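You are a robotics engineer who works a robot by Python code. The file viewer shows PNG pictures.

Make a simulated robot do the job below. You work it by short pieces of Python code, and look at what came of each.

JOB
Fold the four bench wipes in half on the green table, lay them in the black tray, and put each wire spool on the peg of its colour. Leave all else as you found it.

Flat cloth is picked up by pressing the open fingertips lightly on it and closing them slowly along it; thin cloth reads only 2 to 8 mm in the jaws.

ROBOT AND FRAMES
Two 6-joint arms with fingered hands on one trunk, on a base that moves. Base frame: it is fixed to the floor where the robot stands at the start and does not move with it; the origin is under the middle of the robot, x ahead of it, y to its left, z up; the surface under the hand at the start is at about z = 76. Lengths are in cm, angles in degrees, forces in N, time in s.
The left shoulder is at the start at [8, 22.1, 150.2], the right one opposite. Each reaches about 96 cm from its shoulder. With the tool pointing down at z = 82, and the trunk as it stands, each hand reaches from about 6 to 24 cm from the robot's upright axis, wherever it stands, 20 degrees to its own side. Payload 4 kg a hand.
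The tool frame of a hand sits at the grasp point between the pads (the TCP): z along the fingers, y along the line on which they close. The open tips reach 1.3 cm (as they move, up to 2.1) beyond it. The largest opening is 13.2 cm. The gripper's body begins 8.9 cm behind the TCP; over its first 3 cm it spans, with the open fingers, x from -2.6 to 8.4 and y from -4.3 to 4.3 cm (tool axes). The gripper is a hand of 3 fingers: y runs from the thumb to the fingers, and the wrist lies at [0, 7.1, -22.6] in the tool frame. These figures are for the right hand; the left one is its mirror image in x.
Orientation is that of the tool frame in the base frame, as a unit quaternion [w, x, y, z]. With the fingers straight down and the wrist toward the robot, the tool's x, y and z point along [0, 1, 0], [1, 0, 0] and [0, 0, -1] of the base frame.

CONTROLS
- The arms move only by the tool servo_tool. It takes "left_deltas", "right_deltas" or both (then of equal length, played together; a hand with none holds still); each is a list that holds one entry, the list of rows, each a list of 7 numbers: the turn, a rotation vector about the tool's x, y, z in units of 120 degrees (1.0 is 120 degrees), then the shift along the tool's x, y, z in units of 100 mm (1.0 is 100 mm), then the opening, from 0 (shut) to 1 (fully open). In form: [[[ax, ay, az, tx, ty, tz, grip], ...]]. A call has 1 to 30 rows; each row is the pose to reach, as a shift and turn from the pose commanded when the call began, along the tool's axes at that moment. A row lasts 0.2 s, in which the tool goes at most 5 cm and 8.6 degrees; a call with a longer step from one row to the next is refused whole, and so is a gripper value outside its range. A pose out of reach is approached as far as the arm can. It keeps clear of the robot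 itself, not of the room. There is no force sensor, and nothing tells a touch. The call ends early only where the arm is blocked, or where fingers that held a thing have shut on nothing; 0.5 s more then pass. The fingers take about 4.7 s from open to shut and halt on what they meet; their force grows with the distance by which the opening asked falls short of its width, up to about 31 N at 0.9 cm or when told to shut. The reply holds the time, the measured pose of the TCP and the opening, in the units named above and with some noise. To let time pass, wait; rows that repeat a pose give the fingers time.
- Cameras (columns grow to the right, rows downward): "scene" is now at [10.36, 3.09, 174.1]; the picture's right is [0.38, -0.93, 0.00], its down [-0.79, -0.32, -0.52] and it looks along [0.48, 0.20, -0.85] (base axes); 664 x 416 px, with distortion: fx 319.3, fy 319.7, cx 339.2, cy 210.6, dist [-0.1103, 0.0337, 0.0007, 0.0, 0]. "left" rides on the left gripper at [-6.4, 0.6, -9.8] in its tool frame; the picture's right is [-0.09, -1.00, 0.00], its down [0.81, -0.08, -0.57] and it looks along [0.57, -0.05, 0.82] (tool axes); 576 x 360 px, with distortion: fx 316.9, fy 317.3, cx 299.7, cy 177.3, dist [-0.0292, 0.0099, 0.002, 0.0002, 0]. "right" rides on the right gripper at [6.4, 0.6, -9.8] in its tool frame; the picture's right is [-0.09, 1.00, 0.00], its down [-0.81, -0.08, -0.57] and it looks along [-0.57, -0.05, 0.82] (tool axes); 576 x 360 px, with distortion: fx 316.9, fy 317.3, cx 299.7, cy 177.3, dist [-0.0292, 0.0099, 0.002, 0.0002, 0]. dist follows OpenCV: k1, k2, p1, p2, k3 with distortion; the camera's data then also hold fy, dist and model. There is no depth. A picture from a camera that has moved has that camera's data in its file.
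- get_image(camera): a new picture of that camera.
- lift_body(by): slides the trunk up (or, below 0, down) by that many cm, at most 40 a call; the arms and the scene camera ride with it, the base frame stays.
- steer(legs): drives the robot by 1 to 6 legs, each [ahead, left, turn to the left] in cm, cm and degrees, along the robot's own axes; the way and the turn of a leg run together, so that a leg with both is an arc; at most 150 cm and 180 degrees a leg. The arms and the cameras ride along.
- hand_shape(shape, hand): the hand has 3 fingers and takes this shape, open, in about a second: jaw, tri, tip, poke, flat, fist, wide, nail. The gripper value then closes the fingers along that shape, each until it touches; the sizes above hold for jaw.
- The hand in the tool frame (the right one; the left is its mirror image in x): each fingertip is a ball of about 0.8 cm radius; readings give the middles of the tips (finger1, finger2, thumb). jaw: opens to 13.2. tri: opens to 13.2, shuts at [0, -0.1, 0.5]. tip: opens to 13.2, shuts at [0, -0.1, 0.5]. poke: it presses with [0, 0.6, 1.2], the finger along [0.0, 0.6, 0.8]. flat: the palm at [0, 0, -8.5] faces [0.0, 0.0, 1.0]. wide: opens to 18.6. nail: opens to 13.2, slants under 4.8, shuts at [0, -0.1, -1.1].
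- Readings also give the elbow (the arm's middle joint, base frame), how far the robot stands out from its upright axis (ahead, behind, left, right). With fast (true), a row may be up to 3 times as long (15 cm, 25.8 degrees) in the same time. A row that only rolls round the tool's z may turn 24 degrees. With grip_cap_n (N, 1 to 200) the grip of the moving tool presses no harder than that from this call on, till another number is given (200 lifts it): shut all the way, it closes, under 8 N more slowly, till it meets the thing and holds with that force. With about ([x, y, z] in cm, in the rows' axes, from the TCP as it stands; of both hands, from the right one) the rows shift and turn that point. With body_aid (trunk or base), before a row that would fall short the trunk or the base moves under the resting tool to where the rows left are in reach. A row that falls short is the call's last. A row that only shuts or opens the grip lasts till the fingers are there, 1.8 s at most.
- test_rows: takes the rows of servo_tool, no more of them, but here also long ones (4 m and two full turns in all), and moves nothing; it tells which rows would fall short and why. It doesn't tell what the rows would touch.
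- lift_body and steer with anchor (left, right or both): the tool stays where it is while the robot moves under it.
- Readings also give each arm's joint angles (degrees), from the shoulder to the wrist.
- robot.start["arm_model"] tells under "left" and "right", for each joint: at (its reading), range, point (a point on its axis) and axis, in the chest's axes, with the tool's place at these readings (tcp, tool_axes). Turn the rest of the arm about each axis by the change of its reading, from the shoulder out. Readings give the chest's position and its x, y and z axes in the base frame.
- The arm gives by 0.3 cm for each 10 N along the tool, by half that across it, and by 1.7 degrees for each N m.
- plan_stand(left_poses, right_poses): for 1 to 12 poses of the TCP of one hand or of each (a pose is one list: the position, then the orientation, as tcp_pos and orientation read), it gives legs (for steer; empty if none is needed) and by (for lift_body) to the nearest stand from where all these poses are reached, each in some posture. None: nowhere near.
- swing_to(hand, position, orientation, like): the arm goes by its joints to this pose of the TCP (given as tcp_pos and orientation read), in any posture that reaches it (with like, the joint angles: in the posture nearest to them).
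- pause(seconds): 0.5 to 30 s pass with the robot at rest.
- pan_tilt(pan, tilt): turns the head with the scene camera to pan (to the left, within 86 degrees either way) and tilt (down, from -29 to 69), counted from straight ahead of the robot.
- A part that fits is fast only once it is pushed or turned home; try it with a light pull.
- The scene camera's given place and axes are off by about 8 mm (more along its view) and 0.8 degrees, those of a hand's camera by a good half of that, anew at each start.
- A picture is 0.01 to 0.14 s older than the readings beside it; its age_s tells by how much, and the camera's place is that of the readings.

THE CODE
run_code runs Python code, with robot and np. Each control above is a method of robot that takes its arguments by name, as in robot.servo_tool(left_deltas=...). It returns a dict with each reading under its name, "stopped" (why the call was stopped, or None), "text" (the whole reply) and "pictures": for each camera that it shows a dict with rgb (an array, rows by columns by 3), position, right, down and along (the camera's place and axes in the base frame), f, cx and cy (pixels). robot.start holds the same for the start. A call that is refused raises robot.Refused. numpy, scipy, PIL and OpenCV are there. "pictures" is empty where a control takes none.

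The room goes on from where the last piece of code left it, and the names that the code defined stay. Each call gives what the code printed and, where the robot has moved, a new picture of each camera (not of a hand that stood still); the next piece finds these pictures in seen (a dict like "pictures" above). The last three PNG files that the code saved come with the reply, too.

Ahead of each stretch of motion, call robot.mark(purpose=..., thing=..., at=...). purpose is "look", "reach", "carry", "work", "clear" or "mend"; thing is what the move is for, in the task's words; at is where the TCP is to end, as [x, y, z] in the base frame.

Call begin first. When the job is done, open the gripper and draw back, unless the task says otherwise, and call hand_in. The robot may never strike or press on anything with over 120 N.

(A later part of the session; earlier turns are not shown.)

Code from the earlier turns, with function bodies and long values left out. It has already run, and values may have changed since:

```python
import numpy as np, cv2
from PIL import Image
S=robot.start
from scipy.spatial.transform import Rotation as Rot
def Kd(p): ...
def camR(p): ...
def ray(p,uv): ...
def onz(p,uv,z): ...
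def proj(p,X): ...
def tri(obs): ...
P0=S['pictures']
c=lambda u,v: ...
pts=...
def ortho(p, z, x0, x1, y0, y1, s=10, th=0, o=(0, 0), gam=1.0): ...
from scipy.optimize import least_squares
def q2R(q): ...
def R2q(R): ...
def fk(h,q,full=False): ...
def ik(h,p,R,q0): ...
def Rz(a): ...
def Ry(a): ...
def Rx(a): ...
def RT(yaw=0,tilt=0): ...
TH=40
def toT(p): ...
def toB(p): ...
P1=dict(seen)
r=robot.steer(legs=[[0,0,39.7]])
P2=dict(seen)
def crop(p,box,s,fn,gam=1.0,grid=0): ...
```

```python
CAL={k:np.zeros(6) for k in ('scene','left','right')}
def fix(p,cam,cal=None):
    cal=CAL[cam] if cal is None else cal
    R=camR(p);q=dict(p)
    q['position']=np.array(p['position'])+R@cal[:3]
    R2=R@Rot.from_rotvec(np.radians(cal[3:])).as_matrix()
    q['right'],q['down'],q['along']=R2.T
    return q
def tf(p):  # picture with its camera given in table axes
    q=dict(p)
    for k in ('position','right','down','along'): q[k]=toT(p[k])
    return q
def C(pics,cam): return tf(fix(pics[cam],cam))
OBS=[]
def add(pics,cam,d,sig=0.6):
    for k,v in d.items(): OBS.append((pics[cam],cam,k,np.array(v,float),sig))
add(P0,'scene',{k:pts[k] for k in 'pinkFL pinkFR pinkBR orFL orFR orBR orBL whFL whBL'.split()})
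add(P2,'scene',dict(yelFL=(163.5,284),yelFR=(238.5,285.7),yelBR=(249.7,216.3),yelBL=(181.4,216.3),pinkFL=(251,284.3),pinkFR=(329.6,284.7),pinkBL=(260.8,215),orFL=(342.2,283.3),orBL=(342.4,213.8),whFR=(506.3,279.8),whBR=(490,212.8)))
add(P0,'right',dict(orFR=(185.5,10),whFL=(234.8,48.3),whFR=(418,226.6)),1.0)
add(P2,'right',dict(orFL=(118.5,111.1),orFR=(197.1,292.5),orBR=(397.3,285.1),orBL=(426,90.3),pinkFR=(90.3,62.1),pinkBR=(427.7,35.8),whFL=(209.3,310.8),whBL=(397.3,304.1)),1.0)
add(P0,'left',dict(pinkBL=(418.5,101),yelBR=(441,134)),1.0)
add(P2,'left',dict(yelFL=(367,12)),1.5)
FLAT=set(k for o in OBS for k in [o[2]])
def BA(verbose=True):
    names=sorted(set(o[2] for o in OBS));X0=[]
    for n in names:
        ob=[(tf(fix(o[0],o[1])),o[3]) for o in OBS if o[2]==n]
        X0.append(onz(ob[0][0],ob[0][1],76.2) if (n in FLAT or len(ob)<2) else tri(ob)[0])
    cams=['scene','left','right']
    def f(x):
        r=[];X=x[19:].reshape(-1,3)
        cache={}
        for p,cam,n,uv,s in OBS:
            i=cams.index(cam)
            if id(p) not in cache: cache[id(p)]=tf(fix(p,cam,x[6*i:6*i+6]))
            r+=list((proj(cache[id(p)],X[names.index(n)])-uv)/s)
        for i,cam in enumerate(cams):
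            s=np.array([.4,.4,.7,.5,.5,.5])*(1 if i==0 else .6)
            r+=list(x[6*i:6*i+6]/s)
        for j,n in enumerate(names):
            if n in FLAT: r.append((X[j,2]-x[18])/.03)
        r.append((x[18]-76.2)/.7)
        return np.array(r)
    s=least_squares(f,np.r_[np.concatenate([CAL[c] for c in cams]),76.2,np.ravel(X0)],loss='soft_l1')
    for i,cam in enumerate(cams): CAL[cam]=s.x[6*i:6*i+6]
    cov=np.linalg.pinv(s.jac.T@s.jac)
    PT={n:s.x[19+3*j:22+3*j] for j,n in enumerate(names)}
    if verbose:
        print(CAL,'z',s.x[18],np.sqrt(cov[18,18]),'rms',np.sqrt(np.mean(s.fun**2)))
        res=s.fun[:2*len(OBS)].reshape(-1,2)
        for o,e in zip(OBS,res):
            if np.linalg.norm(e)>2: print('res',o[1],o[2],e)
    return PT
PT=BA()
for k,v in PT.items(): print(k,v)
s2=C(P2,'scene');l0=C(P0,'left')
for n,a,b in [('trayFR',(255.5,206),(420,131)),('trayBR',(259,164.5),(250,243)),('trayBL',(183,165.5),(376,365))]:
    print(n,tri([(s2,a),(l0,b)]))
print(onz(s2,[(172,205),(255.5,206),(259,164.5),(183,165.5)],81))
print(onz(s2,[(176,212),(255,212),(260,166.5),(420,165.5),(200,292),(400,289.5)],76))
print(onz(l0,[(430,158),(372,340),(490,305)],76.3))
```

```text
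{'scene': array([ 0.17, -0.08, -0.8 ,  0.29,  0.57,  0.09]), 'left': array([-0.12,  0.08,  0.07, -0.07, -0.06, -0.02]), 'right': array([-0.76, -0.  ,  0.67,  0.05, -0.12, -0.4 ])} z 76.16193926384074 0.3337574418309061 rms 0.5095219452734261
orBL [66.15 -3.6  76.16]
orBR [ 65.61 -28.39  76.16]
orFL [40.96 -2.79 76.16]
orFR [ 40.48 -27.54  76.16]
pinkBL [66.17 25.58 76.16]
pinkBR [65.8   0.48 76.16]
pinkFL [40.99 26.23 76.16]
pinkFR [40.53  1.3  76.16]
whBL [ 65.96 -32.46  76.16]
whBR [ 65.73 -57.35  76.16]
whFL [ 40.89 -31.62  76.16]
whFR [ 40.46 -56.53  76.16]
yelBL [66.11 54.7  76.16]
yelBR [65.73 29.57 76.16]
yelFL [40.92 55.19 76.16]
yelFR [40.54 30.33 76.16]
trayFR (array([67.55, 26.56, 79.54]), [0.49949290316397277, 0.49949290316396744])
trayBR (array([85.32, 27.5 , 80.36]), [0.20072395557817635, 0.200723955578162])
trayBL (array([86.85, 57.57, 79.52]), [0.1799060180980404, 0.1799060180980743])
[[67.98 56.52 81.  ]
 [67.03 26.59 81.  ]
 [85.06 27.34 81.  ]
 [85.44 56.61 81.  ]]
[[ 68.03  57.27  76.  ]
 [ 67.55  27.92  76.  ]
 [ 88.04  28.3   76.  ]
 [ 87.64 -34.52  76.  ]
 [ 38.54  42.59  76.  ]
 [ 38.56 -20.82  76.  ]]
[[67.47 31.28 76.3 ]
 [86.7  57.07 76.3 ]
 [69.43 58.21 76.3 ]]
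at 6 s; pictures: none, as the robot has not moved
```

```python
for cz in (130,135):
 for yaw in (0,-8):
  print('chest',cz,'yaw',yaw)
  for (u,v,z) in [(47,-9,77),(47,-9,92),(36,-9,77),(36,-9,95),(77,-9,89),(77,-9,97),(65,-9,78)]:
    q,e=ik('right',np.array([u,v,z-cz]),RT(yaw),[-15,0,0,90,-10,-50,-160])
    print((u,v,z),q.round(0),round(e,2),fk('right',q,True)[2][3].round(0))
for yaw in (25,35):
  print('chest 132 yaw',yaw)
  for (u,v,z) in [(47,-9,77),(47,-9,92),(36,-9,77),(36,-9,95),(77,-9,89),(65,-9,78)]:
    q,e=ik('right',np.array([u,v,z-132]),RT(yaw),[-15,0,0,90,10,-50,160])
    print((u,v,z),q.round(0),round(e,2))
```

```text
chest 130 yaw 0
(47, -9, 77) [ -22.   -4.    0.  112.  -15.  -71. -158.] 0.0 [  9. -22. -38.]
(47, -9, 92) [ -22.    6.    0.  128.  -14.  -97. -164.] 0.0 [ 15. -19. -37.]
(36, -9, 77) [ -32.  -19.    0.  126.  -21.  -72. -148.] 0.0 [  0. -27. -37.]
(36, -9, 95) [ -32.   -3.    0.  147.  -21. -107. -161.] 0.0 [  9. -21. -38.]
(77, -9, 89) [ -12.   46.    0.   58.   -9.  -65. -167.] 0.0 [ 37. -16. -23.]
(77, -9, 97) [ -12.   50.    0.   65.   -8.  -75. -169.] 0.0 [ 38. -16. -21.]
(65, -9, 78) [ -15.   22.    0.   80.  -11.  -64. -164.] 0.0 [ 25. -18. -33.]
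chest 130 yaw -8
(47, -9, 77) [ -24.   -3.    0.  111.  -21.  -74. -149.] 0.0 [  9. -22. -38.]
(47, -9, 92) [ -24.    7.    0.  127.  -20.  -99. -158.] 0.0 [ 15. -19. -37.]
(36, -9, 77) [ -34.  -18.    0.  125.  -26.  -76. -139.] 0.0 [  1. -27. -37.]
(36, -9, 95) [ -34.   -2.    0.  146.  -27. -109. -155.] 0.0 [  9. -21. -38.]
(77, -9, 89) [ -13.   47.    0.   57.  -15.  -66. -158.] 0.0 [ 37. -16. -23.]
(77, -9, 97) [ -13.   50.    0.   64.  -14.  -76. -160.] 0.0 [ 38. -15. -21.]
(65, -9, 78) [ -16.   23.    0.   79.  -17.  -66. -154.] 0.0 [ 25. -17. -33.]
chest 135 yaw 0
(47, -9, 77) [ -22.   -5.    0.  105.  -16.  -63. -155.] 0.0 [  8. -22. -38.]
(47, -9, 92) [ -22.    2.    0.  124.  -14.  -88. -162.] 0.0 [ 12. -20. -37.]
(36, -9, 77) [ -32.  -20.    0.  118.  -22.  -64. -145.] 0.0 [ -0. -27. -37.]
(36, -9, 95) [ -32.  -10.    0.  142.  -20.  -96. -157.] 0.0 [  5. -24. -38.]
(77, -9, 89) [ -12.   45.    0.   51.   -9.  -58. -166.] 0.0 [ 36. -16. -24.]
(77, -9, 97) [ -12.   47.    0.   61.   -8.  -69. -168.] 0.0 [ 37. -16. -23.]
(65, -9, 78) [ -15.   22.    0.   72.  -11.  -56. -162.] 0.0 [ 25. -18. -33.]
chest 135 yaw -8
(47, -9, 77) [ -24.   -4.    0.  104.  -22.  -66. -145.] 0.0 [  9. -22. -38.]
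(47, -9, 92) [ -24.    2.    0.  123.  -20.  -90. -155.] 0.0 [ 13. -20. -37.]
(36, -9, 77) [ -34.  -19.    0.  117.  -27.  -69. -135.] 0.0 [  0. -27. -37.]
(36, -9, 95) [ -34.   -9.    0.  141.  -26.  -99. -150.] 0.0 [  6. -23. -38.]
(77, -9, 89) [ -13.   46.    0.   50.  -16.  -59. -156.] 0.0 [ 36. -16. -23.]
(77, -9, 97) [ -13.   48.    0.   60.  -14.  -70. -159.] 0.0 [ 37. -16. -22.]
(65, -9, 78) [ -16.   23.    0.   71.  -18.  -58. -152.] 0.0 [ 25. -17. -33.]
chest 132 yaw 25
(47, -9, 77) [-17.  -5.   0. 110.   5. -65. 172.] 0.0
(47, -9, 92) [-16.   4.   0. 127.   6. -91. 172.] 1.03
(36, -9, 77) [-20. -21.   0. 124.   7. -63. 172.] 2.01
(36, -9, 95) [-19.  -9.   0. 146.   7. -97. 172.] 3.47
(77, -9, 89) [ -9.  46.   0.  55.  11. -63. 163.] 0.0
(65, -9, 78) [-11.  22.   0.  77.  10. -61. 165.] 0.0
chest 132 yaw 35
(47, -9, 77) [-15.  -5.   0. 109.  14. -67. 159.] 0.0
(47, -9, 92) [-15.   4.   0. 127.  12. -93. 165.] 0.0
(36, -9, 77) [-22. -21.   0. 124.   9. -64. 166.] 0.0
(36, -9, 95) [-22.  -7.   0. 146.   8. -99. 171.] 0.0
(77, -9, 89) [ -8.  47.   0.  53.  19. -65. 151.] 0.0
(65, -9, 78) [-10.  23.   0.  76.  18. -63. 152.] 0.0
at 6 s; pictures: none, as the robot has not moved
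```

```python
RB=Rz(TH)
LAST={'r':r}
def meas(h,r=None):
    r=r or LAST['r']
    return toT(r[h+'_tcp_pos']),RB.T@q2R(r[h+'_orientation'])
def chest(r=None):
    r=r or LAST['r']
    A=np.array(r['chest axes']).T;u,s,vt=np.linalg.svd(A)
    return toT(r['chest position']),RB.T@(u@vt)
CMD={};GR={'left':1.0,'right':1.0}
def sync(hs=('left','right'),n=6):
    rs=[robot.get_image(camera='scene') for _ in range(n)]
    if 'left_tcp_pos' not in rs[0]: rs=[LAST['r']]
    else: LAST['r']=rs[-1]
    for h in hs:
        ms=[meas(h,x) for x in rs]
        CMD[h]=(np.mean([m[0] for m in ms],0),Rot.from_matrix([m[1] for m in ms]).mean().as_matrix())
def rows(h,path):
    p0,R0=CMD[h]
    return [[float(x) for x in np.r_[np.degrees(Rot.from_matrix(R0.T@R).as_rotvec())/120,R0.T@(p-p0)/10,g]] for p,R,g in path]
def show(r=None):
    r=r or LAST['r']
    print('t',r['clock'],'stopped',r['stopped'],'chest',chest(r)[0],'head',round(np.degrees(np.arctan2(chest(r)[1][1,0],chest(r)[1][0,0])),2))
    for h in ('left','right'):
        p,R=meas(h,r)
        print(' ',h,p,'err',p-CMD[h][0],np.degrees(Rot.from_matrix(R@CMD[h][1].T).as_rotvec()).round(1),'w',r[h+'_width'],'q',r[h+'_joint angles'],'tips',r[h+'_fingertips'])
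def play(left=None,right=None,**kw):
    ps={h:list(p) for h,p in (('left',left),('right',right)) if p}
    n=max(len(p) for p in ps.values())
    for h in ps: ps[h]+= [ps[h][-1]]*(n-len(ps[h]))
    k=int(np.ceil(n/30));m=int(np.ceil(n/k))
    for i in range(0,n,m):
        a={h+'_deltas':[rows(h,p[i:i+m])] for h,p in ps.items()}
        r=robot.servo_tool(**a,**kw);LAST['r']=r
        for h,p in ps.items():
            e=p[i:i+m][-1];CMD[h]=(np.array(e[0]),e[1]);GR[h]=e[2]
        if r['stopped']:
            print('STOPPED',r['text']);sync(list(ps));raise RuntimeError(r['stopped'])
    return r
def test(left=None,right=None):
    a={}
    for h,p in (('left',left),('right',right)):
        if p: a[h+'_deltas']=[rows(h,p)]
    print(robot.test_rows(**a)['text'])
def steps(h,path):
    a=[(CMD[h][0],CMD[h][1],0)]+list(path)
    return max(np.linalg.norm(x[0]-y[0]) for x,y in zip(a,a[1:])),max(np.degrees(Rot.from_matrix(x[1].T@y[1]).magnitude()) for x,y in zip(a,a[1:]))
def ease(n,a=.25):
    t=np.arange(1,n+1)/n;v=1/(1-a)
    return np.where(t<a,v*t*t/2/a,np.where(t>1-a,1-v*(1-t)**2/2/a,v*(t-a/2)))
g=robot.get_image(camera='scene');print(g.keys())
sync()
cp,cR=chest();print(cp,cR)
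paths={}
for h,sg in (('left',1),('right',-1)):
    q0=np.array(LAST['r'][h+'_joint angles'])
    pt=np.array([48.3,sg*9,-45.])
    q1,e=ik(h,pt,RT(0),[-sg*-22,0,0,110,sg*15,-70,sg*160] if h=='left' else [-22,0,0,110,-15,-70,-160])
    print(h,q0,q1.round(0),e)
    p_s,R_s=fk(h,q0);dp=CMD[h][0]-(cp+cR@p_s);print('model err',dp)
    P=[]
    for s in ease(30,.12):
        p,R=fk(h,q0+(q1-q0)*s)
        u_,_,v_=np.linalg.svd(cR@R)
        P.append((cp+cR@p+dp*(1-s),u_@v_,float(1-0.7*s)))
    paths[h]=P;print(steps(h,P));print(np.array([x[0] for x in P])[::3])
test(**paths)
```

```text
dict_keys(['stopped', 'text', 'taken', 'pictures'])
[  0.5    0.16 150.19] [[ 1.    0.02  0.  ]
 [-0.02  1.    0.  ]
 [-0.   -0.    1.  ]]
left [  40.8   31.8    0.    54.2  -27.7 -115.5  -46.2] [ -7.  -2.   0. 122.   8. -78. 172.] 10.767908452908436
model err [ 0.23  0.09 -0.3 ]
(np.float64(3.1277100312923567), np.float64(7.715589356510586))
[[ 45.49  58.56  91.3 ]
 [ 49.12  58.51  91.62]
 [ 53.35  57.44  93.34]
 [ 55.95  55.03  95.77]
 [ 56.88  51.3   98.05]
 [ 56.48  46.32  99.62]
 [ 55.29  40.11 100.39]
 [ 53.73  32.7  100.79]
 [ 51.98  24.21 101.63]
 [ 50.14  16.14 103.46]]
right [ -22.2   41.3    0.    37.6   15.7 -115.7   24.1] [ -22.    2.    0.  120.  -14.  -84. -162.] 4.090493724829503e-13
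model err [ 0.24  0.08 -0.26]
(np.float64(1.7706243206606842), np.float64(7.549273180667217))
[[ 57.33   0.05  91.36]
 [ 58.76   1.92  91.46]
 [ 59.7    4.24  92.58]
 [ 59.23   5.75  94.34]
 [ 57.59   6.15  96.22]
 [ 55.25   5.28  97.86]
 [ 52.77   3.12  99.21]
 [ 50.67  -0.22 100.49]
 [ 49.25  -4.48 102.18]
 [ 48.58  -8.76 104.44]]
every row is in reach
left fingertips at the last pose, as now bent (base frame): [[21.4, 41.1, 103.3], [22.3, 38.9, 103.3], [35.6, 45.7, 104.0]]
right fingertips at the last pose, as now bent (base frame): [[38.3, 18.0, 104.7], [36.8, 19.8, 104.7], [49.1, 28.3, 104.7]]
at 6 s; pictures: scene
```

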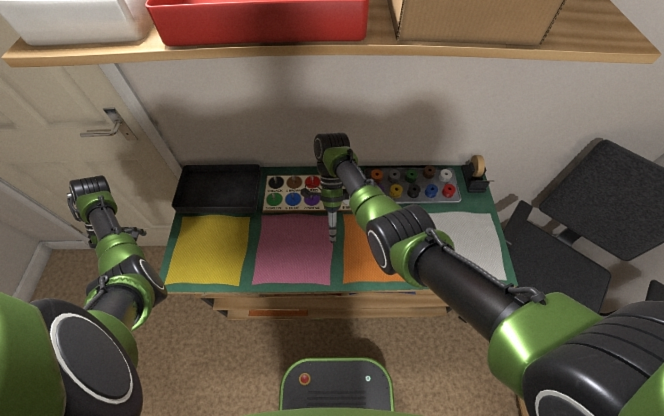

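```python
paths={}
for h,sg in (('left',1),('right',-1)):
    q0=np.array(LAST['r'][h+'_joint angles'])
    pt=np.array([48.3,sg*9,-45.])
    q1,e=ik(h,pt,RT(0),[-22,0,0,110,-15,-70,-160])
    print(h,q0,q1.round(0),e)
    p_s,R_s=fk(h,q0);dp=CMD[h][0]-(cp+cR@p_s)
    P=[]
    for s in ease(30,.12):
        p,R=fk(h,q0+(q1-q0)*s)
        u_,_,v_=np.linalg.svd(cR@R)
        P.append((cp+cR@p+dp*(1-s),u_@v_,float(1-0.6*s)))
    paths[h]=P;print(steps(h,P));print(np.array([x[0] for x in P])[2::3])
test(**paths)
```

```text
left [  40.8   31.8    0.    54.2  -27.7 -115.5  -46.2] [ -21.    2.    0.  120.  -13.  -84. -162.] 3.1757858154192174e-13
(np.float64(2.7288423449785397), np.float64(7.058182446073945))
[[ 47.61  55.97  91.46]
 [ 52.12  49.37  92.17]
 [ 55.06  42.25  93.27]
 [ 56.4   35.21  94.62]
 [ 56.38  28.62  96.14]
 [ 55.35  22.75  97.79]
 [ 53.68  17.67  99.59]
 [ 51.7   13.36 101.6 ]
 [ 49.66   9.72 103.92]
 [ 48.79   8.31 105.02]]
right [ -22.2   41.3    0.    37.6   15.7 -115.7   24.1] [ -22.    2.    0.  120.  -14.  -84. -162.] 4.090493724829503e-13
(np.float64(1.7706243206606842), np.float64(7.549273180667217))
[[ 58.17   1.07  91.33]
 [ 59.54   3.54  92.11]
 [ 59.53   5.36  93.72]
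 [ 58.24   6.15  95.6 ]
 [ 56.07   5.71  97.35]
 [ 53.57   3.97  98.78]
 [ 51.3    1.01 100.05]
 [ 49.64  -2.98 101.54]
 [ 48.71  -7.6  103.76]
 [ 48.49  -9.69 105.04]]
left hand would fall short: row 30 (row 30: joint 5 at its end (1 is at the shoulder); short by 0.4 cm and 291.0 degrees; another posture of the arm reaches the last pose; with body_aid the robot looks for a place from which the rows are in reach)
left fingertips at the last pose, as now bent (base frame): [[25.4, 33.8, 104.6], [26.9, 32.0, 104.6], [37.7, 42.3, 104.7]]
right fingertips at the last pose, as now bent (base frame): [[38.3, 18.0, 104.7], [36.8, 19.8, 104.7], [49.1, 28.3, 104.7]]
at 6 s; pictures: scene
```

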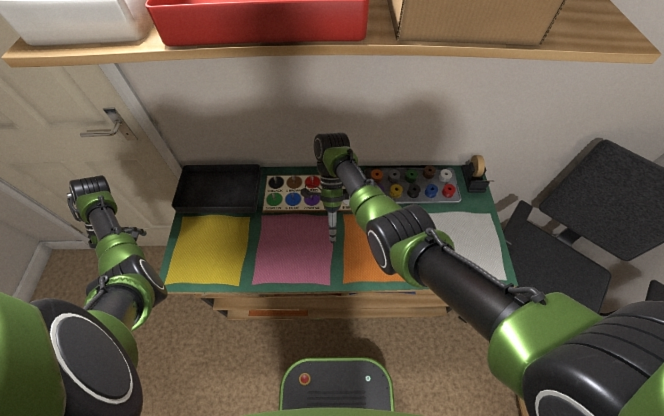

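```python
def rows(h,path):
    p0,R0=CMD[h];out=[];prev=np.zeros(3)
    for p,R,g in path:
        v=np.degrees(Rot.from_matrix(R0.T@R).as_rotvec());n=np.linalg.norm(v)
        if n>90:
            v2=v*(n-360)/n
            if np.linalg.norm(v2-prev)<np.linalg.norm(v-prev): v=v2
        prev=v
        out.append([float(x) for x in np.r_[v/120,R0.T@(p-p0)/10,g]])
    return out
t=robot.test_rows(left_deltas=[rows('left',paths['left'])],right_deltas=[rows('right',paths['right'])])
print(t['text'])
if 'every row is in reach' in t['text']:
    robot.mark(purpose="reach",thing="yellow bench wipe",at=list(toB(paths['left'][-1][0])))
    play(**paths);show()
```

```text
every row is in reach
left fingertips at the last pose, as now bent (base frame): [[25.4, 33.8, 104.6], [26.9, 32.0, 104.6], [37.7, 42.3, 104.7]]
right fingertips at the last pose, as now bent (base frame): [[38.3, 18.0, 104.7], [36.8, 19.8, 104.7], [49.1, 28.3, 104.7]]
t 13.3 stopped None chest [  0.28  -0.01 150.19] head -0.98
  left [ 48.55   8.24 105.08] err [-0.24 -0.07  0.06] [ 0.  -0.1 -0.1] w 5.36 q [-21.4, 1.2, 0.0, 120.9, -13.5, -84.1, -162.0] tips [[-1.18, 3.5, 0.52], [1.22, 3.5, 0.55], [0.08, -3.53, 0.35]]
  right [ 48.27  -9.79 105.16] err [-0.22 -0.1   0.12] [-0.   0.  -0.1] w 5.35 q [-21.6, 1.4, 0.0, 120.8, -13.8, -84.5, -161.8] tips [[1.16, 3.47, 0.5], [-1.21, 3.5, 0.46], [0.02, -3.62, 0.42]]
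at 13 s; pictures: scene, right, left
```

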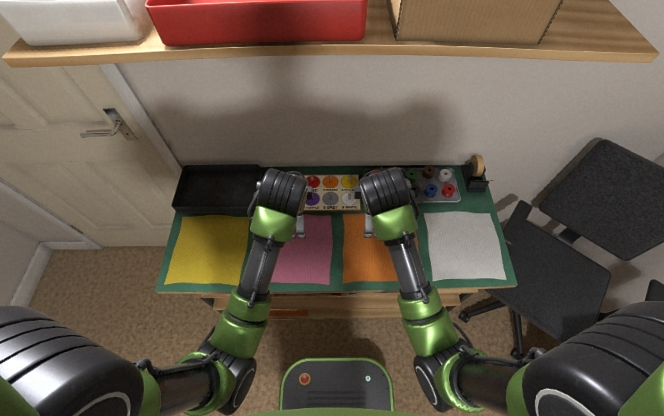

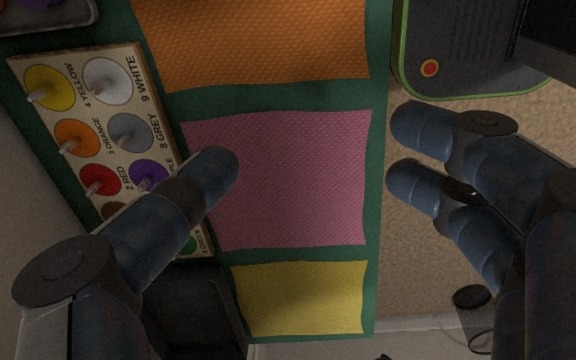

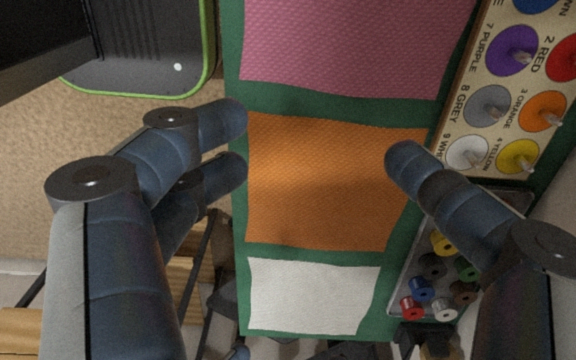

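```python
P3=dict(seen)
def drive(u,v,head=0):
    cp,cR=chest();hd=np.degrees(np.arctan2(cR[1,0],cR[0,0]))
    d=Rz((hd+head)/2).T@(np.array([u,v,cp[2]])-cp);t=head-hd
    r=robot.steer(legs=[[float(d[0]),float(d[1]),float(t) if abs(t)>.7 else 0.]]);LAST['r']=r
    carry(cp,cR);
    if r['stopped']: print(r['text']);raise RuntimeError('steer')
def carry(cp,cR):
    for h in CMD: CMD[h]=meas(h)
def lift(by):
    cp,cR=chest();r=robot.lift_body(by=float(by));LAST['r']=r;carry(cp,cR)
    if r['stopped']: print(r['text']);raise RuntimeError('lift')
robot.mark(purpose="reach",thing="yellow bench wipe",at=list(toB([53.3,51.5,88])))
drive(5.3,42.5);show()
P4={c:robot.get_image(camera=c)['pictures'][c] for c in ('scene','left','right')}
lift(-17);show()
```

```text
t 16.2 stopped None chest [  5.26  41.79 150.19] head 0.14
  left [ 53.4   51.07 105.12] err [0. 0. 0.] [0. 0. 0.] w 5.36 q [-21.4, 1.2, 0.0, 120.9, -13.5, -84.1, -162.0] tips [[-1.18, 3.5, 0.52], [1.22, 3.5, 0.55], [0.08, -3.53, 0.35]]
  right [ 53.43  33.05 105.16] err [0. 0. 0.] [0. 0. 0.] w 5.35 q [-21.7, 1.4, 0.0, 120.8, -13.9, -84.5, -161.8] tips [[1.16, 3.47, 0.5], [-1.21, 3.5, 0.46], [0.02, -3.62, 0.42]]
t 18.7 stopped None chest [  5.3   42.14 133.17] head 0.14
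  left [53.41 51.33 88.18] err [0. 0. 0.] [0. 0. 0.] w 5.36 q [-21.4, 1.3, 0.0, 121.0, -13.5, -84.3, -162.0] tips [[-1.18, 3.5, 0.52], [1.22, 3.5, 0.55], [0.08, -3.53, 0.35]]
  right [53.43 33.29 88.28] err [0. 0. 0.] [0. 0. 0.] w 5.35 q [-21.6, 1.5, 0.0, 121.0, -13.8, -84.7, -161.9] tips [[1.16, 3.47, 0.5], [-1.21, 3.5, 0.46], [0.02, -3.62, 0.42]]
at 19 s; pictures: scene, right, left
```

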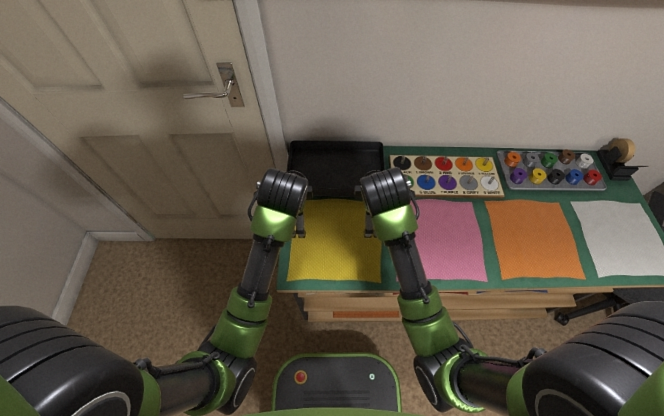

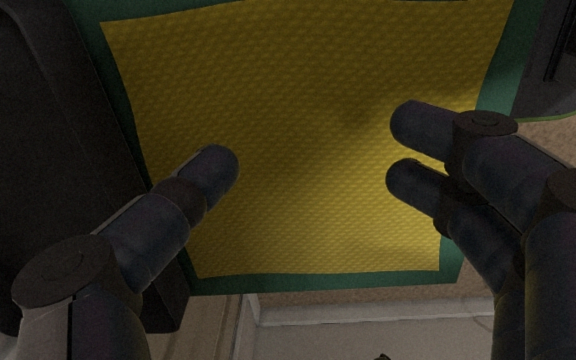

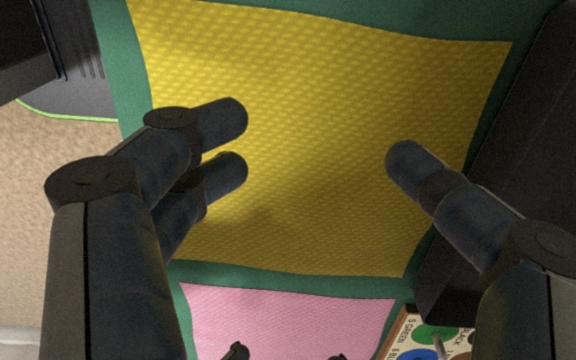

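```python
def snap(cams=('scene','left','right'),n=4):
    out={}
    for c in cams:
        ps=[robot.get_image(camera=c)['pictures'][c] for _ in range(n)]
        q=dict(ps[-1]);q['rgb']=np.mean([p['rgb'] for p in ps],0).round().astype('u1')
        for k in ('position','right','down','along'): q[k]=np.mean([p[k] for p in ps],0)
        out[c]=q
    return out
P5=snap()
def corner(p,uv,w=5):
    a=cv2.GaussianBlur(p['rgb'].astype('f4'),(0,0),.8)
    g=np.ascontiguousarray(a[...,0])
    pt=np.array([[uv]],'f4')
    cv2.cornerSubPix(g,pt,(w,w),(-1,-1),(3,40,.01))
    return pt[0,0].astype(float)
def sheet(items,fn,r=12,s=6,cols=9):
    from PIL import ImageDraw
    W=2*r*s;im=Image.new('RGB',(W*cols,W*((len(items)+cols-1)//cols)))
    for i,(p,uv,lab) in enumerate(items):
        x,y=int(round(uv[0])),int(round(uv[1]));t=crop(p,(x-r,y-r,x+r,y+r),s,None,.6);d=ImageDraw.Draw(t)
        X,Y=(uv[0]-x+r+.5)*s,(uv[1]-y+r+.5)*s;d.ellipse([X-2,Y-2,X+2,Y+2],fill='red');d.text((2,2),lab,fill='white')
        im.paste(t,(i%cols*W,i//cols*W))
    im.save(fn)
items=[];NEW=[]
vis={('P3','right'):'pinkFR pinkFL pinkBR orFL yelFR yelFL yelBL yelBR'.split(),('P3','left'):'pinkFR pinkBR orFR orBL orBR whFL whFR whBL whBR'.split(),
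('P3','scene'):'yelFL yelBL whFR whBR whFL'.split(),
('P5','scene'):'yelFL yelFR pinkFR pinkBR orFL orFR orBL orBR whFL whBL'.split(),('P5','right'):'yelBR yelBL yelFL'.split(),('P5','left'):'yelBL yelBR pinkFL pinkBL'.split()}
for (pn,cam),ns in vis.items():
    pics=globals()[pn]
    for n in ns:
        uv0=proj(C(pics,cam),PT[n]);uv=corner(pics[cam],uv0,7 if cam!='scene' else 4);uv=corner(pics[cam],uv,4 if cam!='scene' else 3)
        items.append((pics[cam],uv,f'{len(items)} {pn}{cam[0]} {n}'));NEW.append((pics,cam,n,uv))
sheet(items,'a.png')
```

```text
at 19 s; pictures: a.png
```

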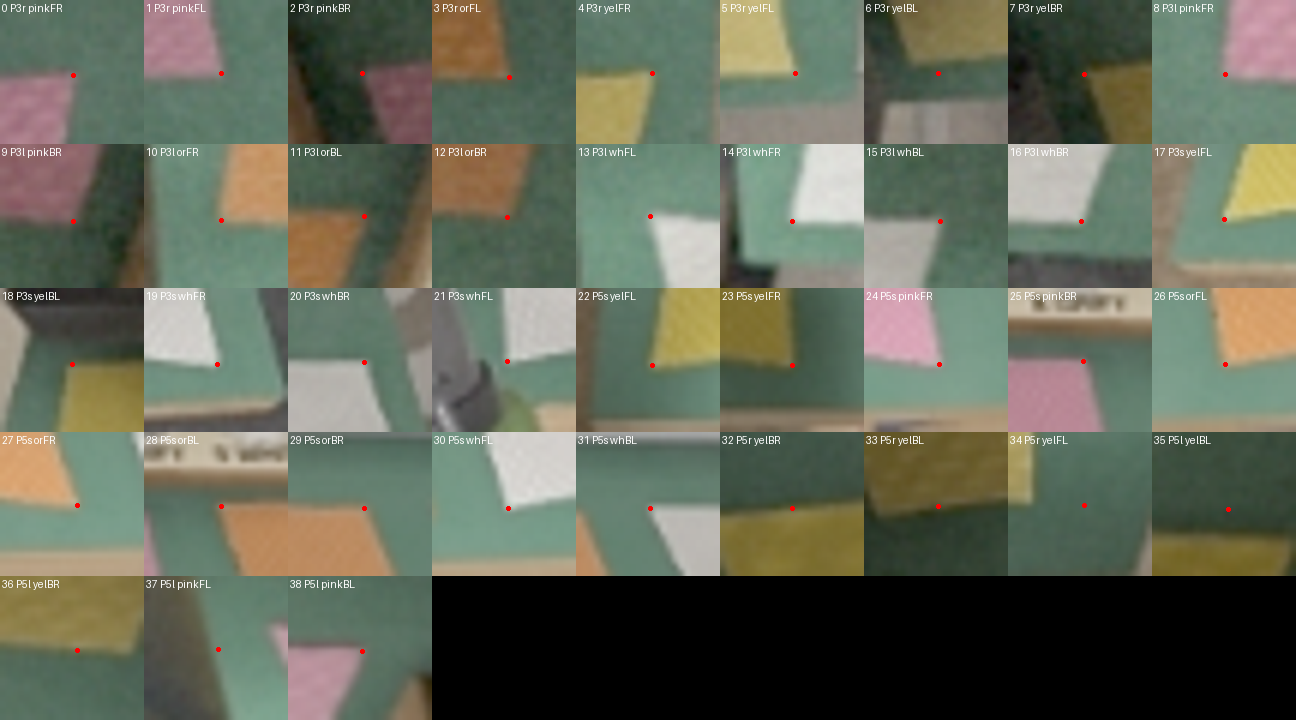

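```python
man={6:(243,335),32:(101,22),33:(197,278),34:(439,271),35:(513,42),36:(403,277),37:(179,283)}
it=[]
for i,(pics,cam,n,uv) in enumerate(NEW):
    if i in man:
        uv=corner(pics[cam],man[i],4);it.append((pics[cam],uv,str(i)))
    if i in (6,18): continue
    OBS.append((pics[cam],cam,n,uv,.5 if cam=='scene' else .8))
sheet(it,'a.png')
STAND={}
def stand(pics,k):
    for p in pics.values(): STAND[id(p)]=k
stand(P0,0);stand(P1,0);stand(P2,1);stand(P3,1);stand(P4,2);stand(P5,2)
def shift(p,d):
    q=dict(p);R=Rz(d[2])
    q['position']=R@p['position']+np.array([d[0],d[1],0])
    for k in ('right','down','along'): q[k]=R@p[k]
    return q
def BA(ref,sb=(.5,.5,.5),verbose=True):
    names=sorted(set(o[2] for o in OBS));X0=[]
    for n in names:
        ob=[(tf(fix(o[0],o[1])),o[3]) for o in OBS if o[2]==n]
        X0.append(onz(ob[0][0],ob[0][1],76.2) if (n in FLAT or len(ob)<2) else tri(ob)[0])
    cams=['scene','left','right'];st=sorted(set(STAND[id(o[0])] for o in OBS)-{ref});N=19+3*len(st)
    groups={}
    for o in OBS: groups.setdefault(id(o[0]),[]).append(o)
    order=[o for g in groups.values() for o in g]
    def f(x):
        r=[];X=x[N:].reshape(-1,3)
        for k,g in groups.items():
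            p,cam=g[0][:2];i=cams.index(cam);q=tf(fix(p,cam,x[6*i:6*i+6]))
            if STAND[k]!=ref: j=st.index(STAND[k]);q=shift(q,x[19+3*j:22+3*j])
            e=(proj(q,X[[names.index(o[2]) for o in g]])-np.array([o[3] for o in g]))/np.array([o[4] for o in g])[:,None]
            r+=list(e.ravel())
        for i,cam in enumerate(cams):
            s=np.array([.4,.4,.7,.5,.5,.5])*(1 if i==0 else .6)
            r+=list(x[6*i:6*i+6]/s)
        r+=list((x[19:N].reshape(-1,3)/np.array(sb)).ravel())
        for j,n in enumerate(names):
            if n in FLAT: r.append((X[j,2]-x[18])/.03)
        r.append((x[18]-76.2)/.7)
        return np.array(r)
    s=least_squares(f,np.r_[np.concatenate([CAL[c] for c in cams]),76.2,np.zeros(3*len(st)),np.ravel(X0)],loss='soft_l1')
    for i,cam in enumerate(cams): CAL[cam]=s.x[6*i:6*i+6]
    cov=np.linalg.pinv(s.jac.T@s.jac)
    PT={n:s.x[N+3*j:N+3+3*j] for j,n in enumerate(names)}
    if verbose:
        print(CAL,'\nsd',np.sqrt(np.diag(cov))[:18].reshape(3,6),'z',s.x[18],np.sqrt(cov[18,18]),'rms',np.sqrt(np.mean(s.fun**2)),'stands',dict(zip(st,s.x[19:N].reshape(-1,3))))
        res=s.fun[:2*len(OBS)].reshape(-1,2)
        for o,e in zip(order,res):
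            if np.linalg.norm(e)>2: print('res',STAND[id(o[0])],o[1],o[2],e)
    return PT
PT=BA(2)
for k,v in PT.items(): print(k,v)
```

```text
{'scene': array([ 0.45, -0.04, -1.  ,  0.43,  0.51,  0.19]), 'left': array([-0.53,  0.15, -0.18, -0.36, -0.08, -0.21]), 'right': array([-0.49, -0.12,  0.78, -0.16,  0.01, -0.42])} 
sd [[0.28 0.31 0.29 0.18 0.14 0.1 ]
 [0.14 0.18 0.24 0.14 0.17 0.15]
 [0.12 0.17 0.24 0.13 0.16 0.13]] z 76.01050410462346 0.281568518822524 rms 0.482622166808955 stands {0: array([ 0.18, -0.01, -0.14]), 1: array([ 0.07, -0.08, -0.11])}
orBL [66.55 -3.91 76.01]
orBR [ 66.02 -28.81  76.01]
orFL [41.3  -3.08 76.01]
orFR [ 40.79 -27.93  76.01]
pinkBL [66.72 25.37 76.01]
pinkBR [66.18  0.25 76.01]
pinkFL [41.44 26.05 76.  ]
pinkFR [40.91  1.06 76.01]
whBL [ 66.39 -32.95  76.01]
whBR [ 65.86 -57.85  76.01]
whFL [ 41.17 -32.03  76.01]
whFR [ 40.66 -57.02  76.01]
yelBL [66.81 54.37 76.01]
yelBR [66.3  29.41 76.01]
yelFL [41.48 55.15 76.01]
yelFR [40.99 30.19 76.01]
at 19 s; pictures: a.png
```

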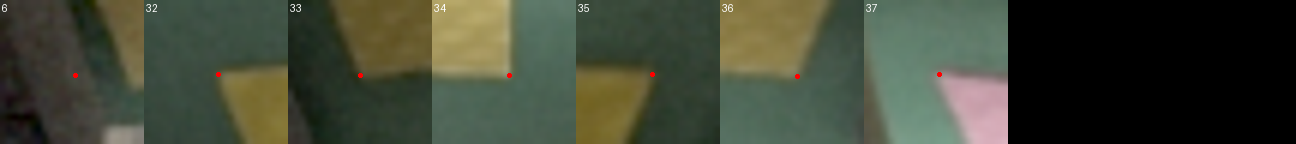

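```python
from PIL import ImageDraw
def tipsW(h,r):
    p,R=meas(h,r);return np.array(r[h+'_fingertips'])@R.T+p
def drawtips(pics,h,r,box=(130,80,500,220),s=3,fn=None):
    im=crop(pics[h],box,s,None,.55,20);d=ImageDraw.Draw(im)
    for cam,col in ((tf(pics[h]),'yellow'),(C(pics,h),'red')):
        for X in tipsW(h,r):
            uv=proj(cam,X);rad=317*.8/((X-cam['position'])@cam['along'])*s
            x,y=(uv[0]-box[0]+.5)*s,(uv[1]-box[1]+.5)*s;d.ellipse([x-rad,y-rad,x+rad,y+rad],outline=col)
    return im
a=drawtips(P5,'right',LAST['r']);b=drawtips(P5,'left',LAST['r'])
im=Image.new('RGB',(a.width,a.height*2));im.paste(a,(0,0));im.paste(b,(0,a.height));im.save('a.png')
a=drawtips(P0,'right',S,(50,70,576,220),2);b=drawtips(P2,'left',r,(50,70,576,220),2)
im=Image.new('RGB',(a.width,a.height*2));im.paste(a,(0,0));im.paste(b,(0,a.height));im.save('b.png')
```

```text
at 19 s; pictures: a.png, b.png
```

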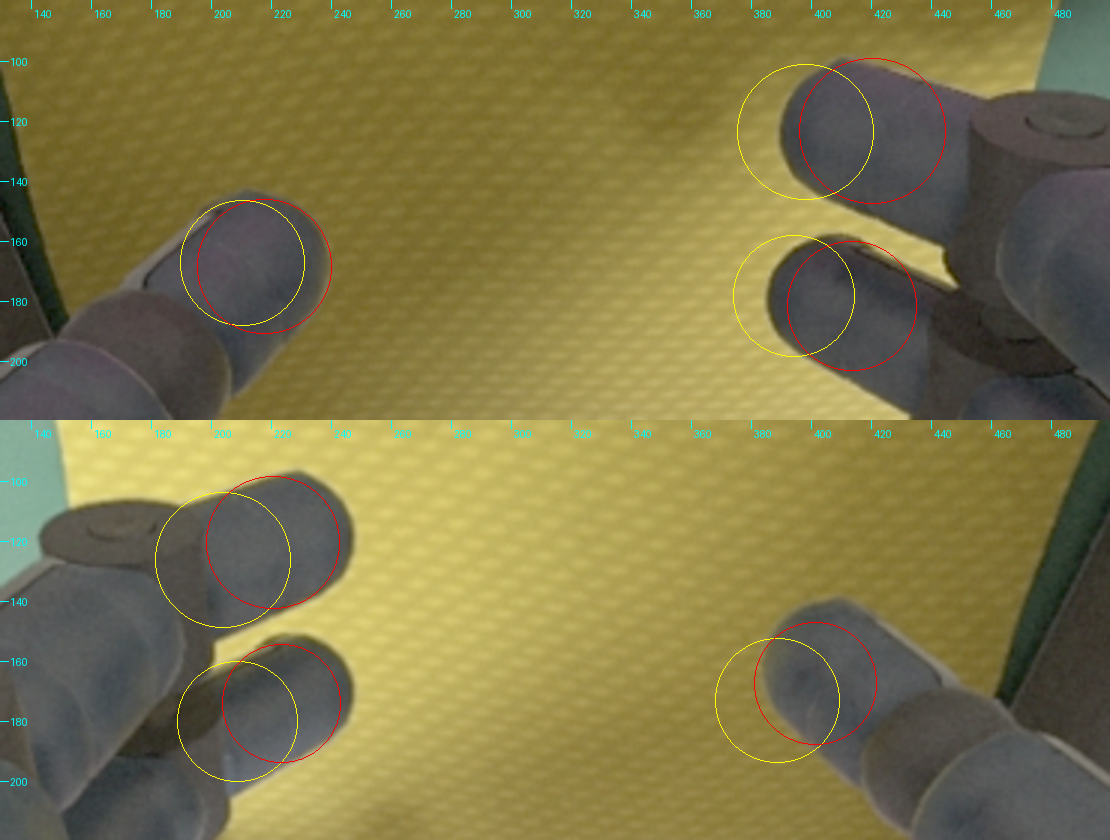

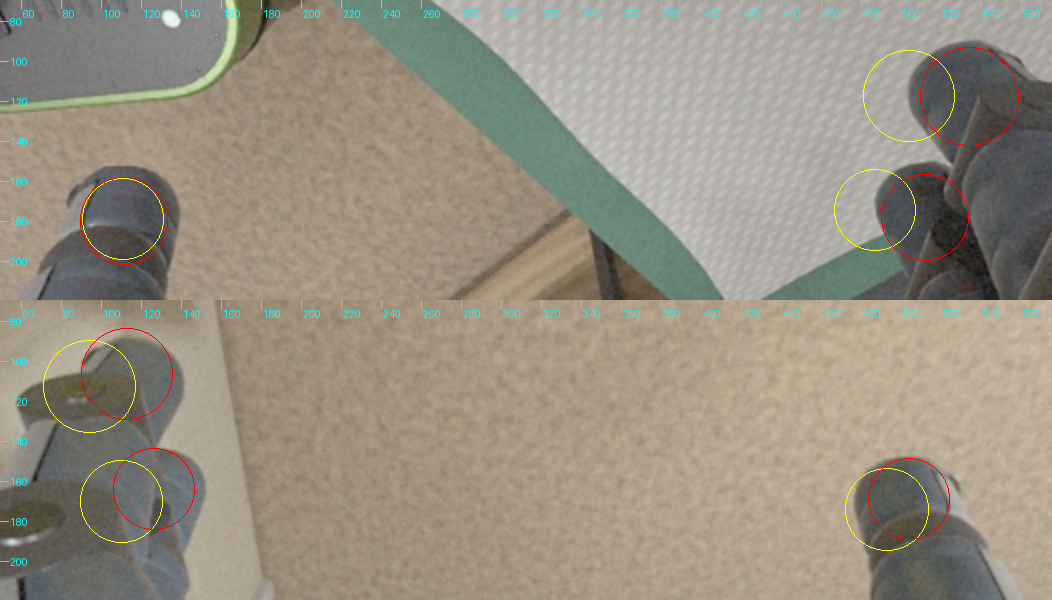

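```python
TIPOBS=[(P5,'right',LAST['r'],[(412.5,122),(407,179.5),(213,167)]),(P5,'left',LAST['r'],[(224.5,119.5),(226,172),(406.5,162)]),
(P0,'right',S,[(526,114.5),(506,173),(113,177)]),(P2,'left',r,[(117,112),(130.5,165.5),(500,171)])]
NOM={'left':(np.array([-6.4,.6,-9.8]),),'right':(np.array([6.4,.6,-9.8]),)}
for pics,h,rr,uv in TIPOBS:
    p,R=meas(h,rr);q=tf(pics[h]);print(h,R.T@(q['position']-p),(R.T@camR(q)).T.round(3).ravel())
import inspect
def BA(ref,sb=(.2,.2,.2),verbose=True):
    names=sorted(set(o[2] for o in OBS));X0=[]
    for n in names:
        ob=[(tf(fix(o[0],o[1])),o[3]) for o in OBS if o[2]==n]
        X0.append(onz(ob[0][0],ob[0][1],76.2) if (n in FLAT or len(ob)<2) else tri(ob)[0])
    cams=['scene','left','right'];st=sorted(set(STAND[id(o[0])] for o in OBS)-{ref});N=19+3*len(st)
    groups={}
    for o in OBS: groups.setdefault(id(o[0]),[]).append(o)
    order=[o for g in groups.values() for o in g]
    TW=[tipsW(h,rr) for pics,h,rr,uv in TIPOBS]
    def f(x):
        r=[];X=x[N:].reshape(-1,3)
        for k,g in groups.items():
            p,cam=g[0][:2];i=cams.index(cam);q=tf(fix(p,cam,x[6*i:6*i+6]))
            if STAND[k]!=ref: j=st.index(STAND[k]);q=shift(q,x[19+3*j:22+3*j])
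            e=(proj(q,X[[names.index(o[2]) for o in g]])-np.array([o[3] for o in g]))/np.array([o[4] for o in g])[:,None]
            r+=list(e.ravel())
        for (pics,h,rr,uv),W in zip(TIPOBS,TW):
            i=cams.index(h);r+=list((proj(tf(fix(pics[h],h,x[6*i:6*i+6])),W)-np.array(uv)).ravel()/2.5)
        for i,cam in enumerate(cams):
            s=np.array([.4,.4,.7,.5,.5,.5])*(1 if i==0 else .7)
            r+=list(x[6*i:6*i+6]/s)
        r+=list((x[19:N].reshape(-1,3)/np.array(sb)).ravel())
        for j,n in enumerate(names):
            if n in FLAT: r.append((X[j,2]-x[18])/.03)
        r.append((x[18]-76.2)/.7)
        return np.array(r)
    s=least_squares(f,np.r_[np.concatenate([CAL[c] for c in cams]),76.2,np.zeros(3*len(st)),np.ravel(X0)],loss='soft_l1')
    for i,cam in enumerate(cams): CAL[cam]=s.x[6*i:6*i+6]
    cov=np.linalg.pinv(s.jac.T@s.jac)
    PT={n:s.x[N+3*j:N+3+3*j] for j,n in enumerate(names)}
    if verbose:
        print(CAL,'\nsd',np.sqrt(np.diag(cov))[:18].reshape(3,6),'z',s.x[18],np.sqrt(cov[18,18]),'rms',np.sqrt(np.mean(s.fun**2)),'stands',dict(zip(st,s.x[19:N].reshape(-1,3))))
        res=s.fun[:2*len(OBS)].reshape(-1,2);print('tips',s.fun[2*len(OBS):2*len(OBS)+6*len(TIPOBS)].reshape(-1,6)*2.5)
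        for o,e in zip(order,res):
            if np.linalg.norm(e)>2: print('res',STAND[id(o[0])],o[1],o[2],e)
    return PT
PT=BA(2)
for k,v in PT.items(): print(k,v)
def orthoT(pics,cam,z,u0,u1,v0,v1,s=20,gam=.6,step=5):
    im=Image.fromarray(ortho(C(pics,cam),z,u0,u1,v0,v1,s,gam=gam));d=ImageDraw.Draw(im)
    for u in range(int(np.ceil(u0/step))*step,int(u1)+1,step):
        d.text((0,(u1-u)*s),str(u),fill='cyan')
        for v in range(int(np.ceil(v0/step))*step,int(v1)+1,step):
            x,y=(v1-v)*s,(u1-u)*s;d.line([x-3,y,x+3,y],fill='cyan');d.line([x,y-3,x,y+3],fill='cyan')
    for v in range(int(np.ceil(v0/step))*step,int(v1)+1,step): d.text(((v1-v)*s,0),str(v),fill='cyan')
    return im
def hcat(ims,fn):
    im=Image.new('RGB',(sum(i.width for i in ims),max(i.height for i in ims)));x=0
    for i in ims: im.paste(i,(x,0));x+=i.width
    im.save(fn)
hcat([orthoT(P5,c,76.1,37,71,26,59,15) for c in ('left','right','scene')],'a.png')
```

```text
right [ 6.35  0.45 -9.79] [-0.1   1.    0.   -0.81 -0.08 -0.57 -0.57 -0.06  0.82]
left [-6.49  0.53 -9.78] [-0.09 -1.    0.    0.81 -0.08 -0.57  0.57 -0.05  0.82]
right [ 6.53  0.67 -9.79] [-0.1   0.99 -0.   -0.81 -0.08 -0.58 -0.57 -0.05  0.82]
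left [-6.3   0.64 -9.76] [-0.09 -1.    0.    0.81 -0.07 -0.57  0.57 -0.05  0.82]
{'scene': array([ 0.43,  0.01, -1.16,  0.52,  0.53,  0.19]), 'left': array([-0.64,  0.17, -0.35, -0.45,  0.07, -0.11]), 'right': array([-0.3 , -0.01,  0.59, -0.17, -0.23, -0.5 ])} 
sd [[0.27 0.3  0.16 0.16 0.13 0.09]
 [0.07 0.07 0.08 0.11 0.11 0.13]
 [0.07 0.05 0.07 0.12 0.11 0.12]] z 76.20270190368099 0.09684800446060994 rms 0.5490881719542823 stands {0: array([ 0.13,  0.02, -0.14]), 1: array([ 0.02, -0.09, -0.08])}
tips [[ 1.82 -1.11  1.22 -0.78  2.33 -1.62]
 [-0.76  0.86  0.36  1.12 -4.69  4.48]
 [ 0.73  0.93 -0.37  2.58 -1.61 -0.18]
 [ 0.5  -5.05  0.15 -2.02  2.82 -2.94]]
orBL [66.55 -3.88 76.2 ]
orBR [ 66.03 -28.81  76.2 ]
orFL [41.27 -3.07 76.2 ]
orFR [ 40.78 -27.93  76.21]
pinkBL [66.68 25.36 76.21]
pinkBR [66.19  0.28 76.2 ]
pinkFL [41.4  26.08 76.19]
pinkFR [40.87  1.08 76.2 ]
whBL [ 66.39 -32.96  76.2 ]
whBR [ 65.89 -57.88  76.2 ]
whFL [ 41.16 -32.03  76.21]
whFR [ 40.66 -57.    76.2 ]
yelBL [66.76 54.42 76.21]
yelBR [66.26 29.4  76.21]
yelFL [41.44 55.12 76.21]
yelFR [40.97 30.19 76.2 ]
at 19 s; pictures: a.png
```

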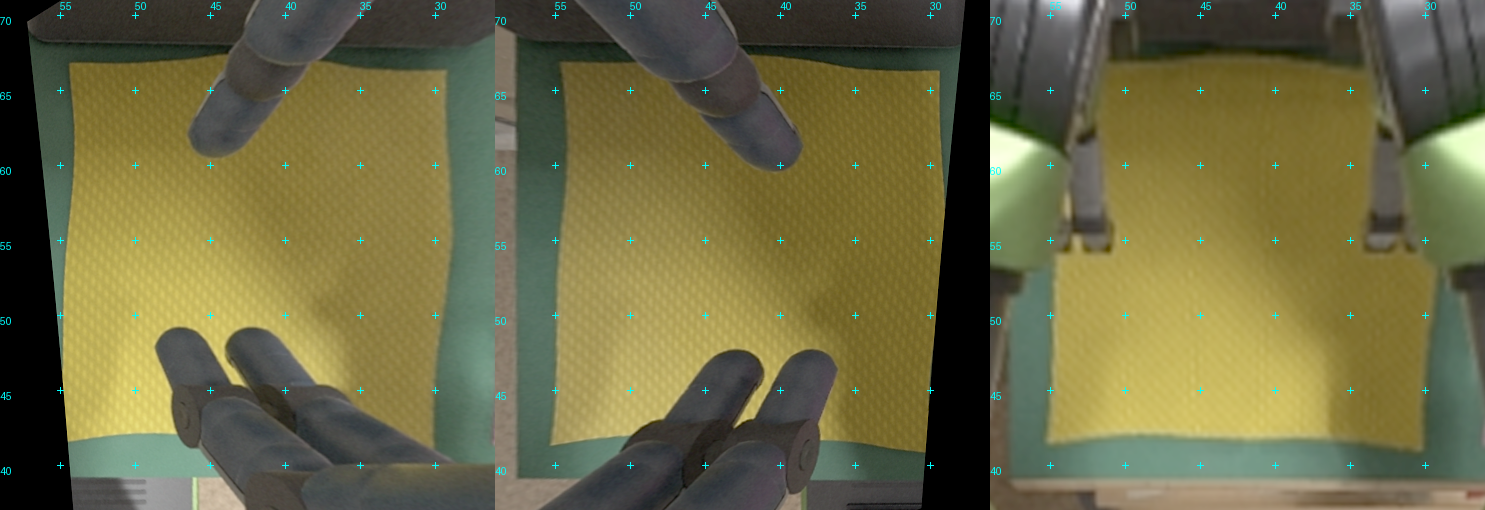

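```python
from scipy.spatial.transform import Slerp
from scipy.interpolate import PchipInterpolator,CubicSpline
def line(h,p,R=None,g=None,n=None,v=3.0,w=7.,start=None,a=.3):
    p0,R0,g0=start or (CMD[h][0],CMD[h][1],GR[h])
    p=np.array(p,float);R=R0 if R is None else R;g=g0 if g is None else g
    ang=np.degrees(Rot.from_matrix(R0.T@R).magnitude())
    if n is None: n=int(np.ceil(max(np.linalg.norm(p-p0)/v/(1-a),ang/w/(1-a),abs(g-g0)/.042,2)))
    sl=Slerp([0,1],Rot.from_matrix([R0,R]))
    return [(p0+(p-p0)*s,sl(min(s,1)).as_matrix(),float(g0+(g-g0)*(i+1)/n)) for i,s in enumerate(ease(n,a))]
def grip(h,g,step=.031,hold=0):
    p,R=CMD[h];g0=GR[h];n=max(1,int(round(abs(g-g0)/step)))
    return [(p,R,float(g0+(g-g0)*(i+1)/n)) for i in range(n)]+[(p,R,float(g))]*hold
R0=RT(0)
robot.mark(purpose="reach",thing="yellow bench wipe",at=list(toB([54.4,50.9,77.3])))
L=line('left',[54.4,50.9,77.3],R0,.35,n=9);Rr=line('right',[54.0,33.4,77.3],R0,.35,n=9)
play(L,Rr);show()
```

```text
t 21.1 stopped None chest [  5.01  42.15 133.21] head 0.14
  left [54.31 50.9  77.48] err [-0.09 -0.    0.18] [-0.1  0.2 -0.1] w 4.73 q [-21.3, -1.6, 0.0, 105.4, -14.6, -66.6, -157.5] tips [[-1.18, 3.22, 0.55], [1.24, 3.24, 0.47], [0.08, -3.33, 0.4]]
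  right [54.   33.41 77.56] err [-0.    0.01  0.26] [-0.   0.1  0.2] w 4.75 q [-21.3, -2.3, 0.0, 106.2, -14.8, -66.7, -157.4] tips [[1.21, 3.18, 0.48], [-1.19, 3.22, 0.5], [0.03, -3.22, 0.37]]
at 21 s; pictures: scene, right, left
```

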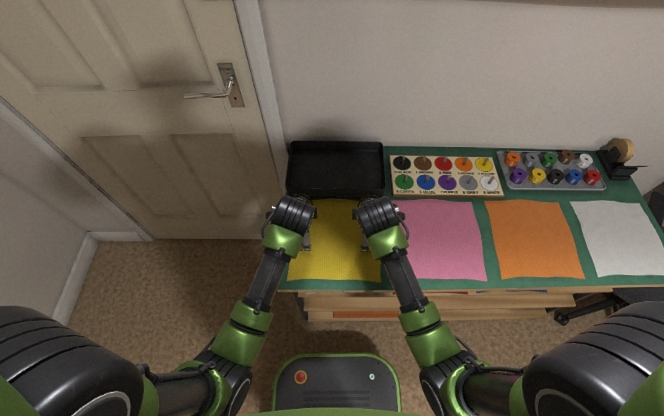

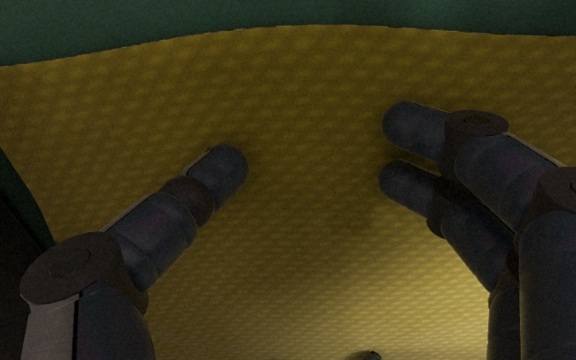

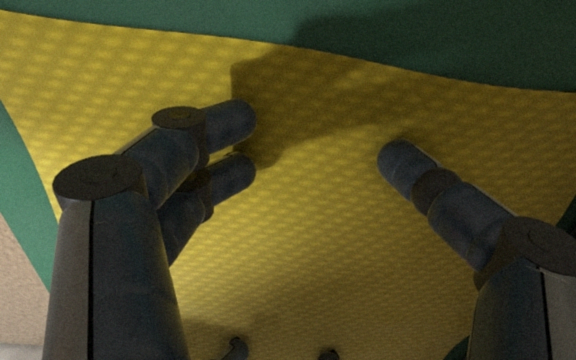

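```python
robot.mark(purpose="work",thing="yellow bench wipe (pinch the midline)",at=list(toB([54.4,50.9,77.3])))
def closing(h,dz=0,step=.031):
    p,R=CMD[h];g0=GR[h];n=max(1,int(round(g0/step)));p=p+np.array([0,0,dz])
    return [(p,R,float(g0*(1-(i+1)/n))) for i in range(n)]+[(p,R,0.)]
play(closing('left',-.15),closing('right',-.15));show()
```

```text
t 25.8 stopped None chest [  5.08  42.15 133.19] head 0.14
  left [54.29 50.87 77.19] err [-0.11 -0.03  0.04] [-0.   0.1 -0.1] w 1.06 q [-21.5, -1.8, 0.0, 105.2, -14.8, -66.1, -157.2] tips [[-1.21, 0.72, 0.18], [1.2, 0.64, 0.29], [0.0, -0.51, -0.11]]
  right [53.93 33.42 77.29] err [-0.07  0.02  0.14] [0.  0.3 0.2] w 0.92 q [-21.4, -2.4, 0.0, 106.0, -14.7, -66.4, -157.3] tips [[1.18, 0.69, 0.22], [-1.17, 0.77, 0.3], [0.03, -0.4, -0.08]]
at 26 s; pictures: scene, right, left
```

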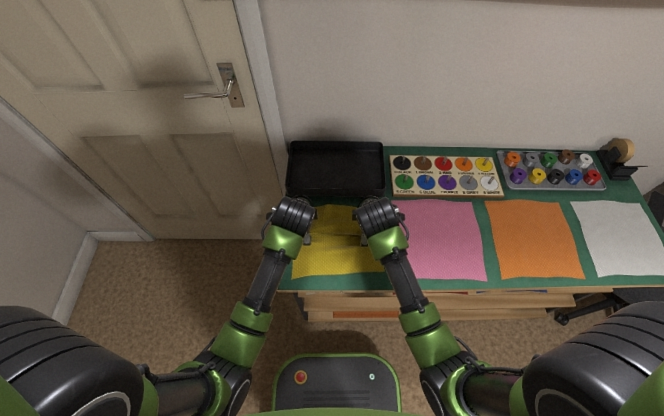

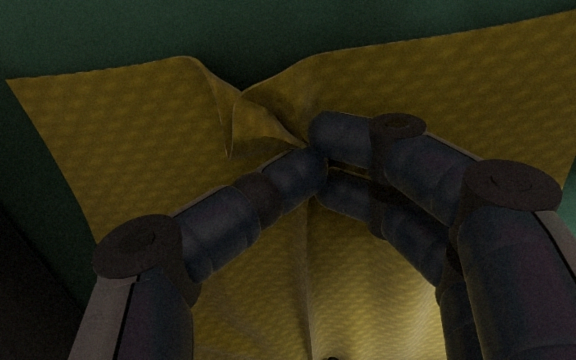

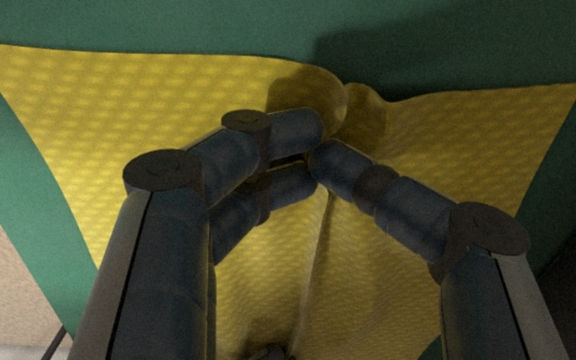

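```python
Q=snap()
a=crop(Q['right'],(180,40,430,260),3,None,.5);b=crop(Q['left'],(200,40,450,260),3,None,.6)
hcat([a,b],'a.png')
crop(Q['scene'],(270,180,410,295),8,'b.png',.6)
```

```text
at 26 s; pictures: a.png, b.png
```

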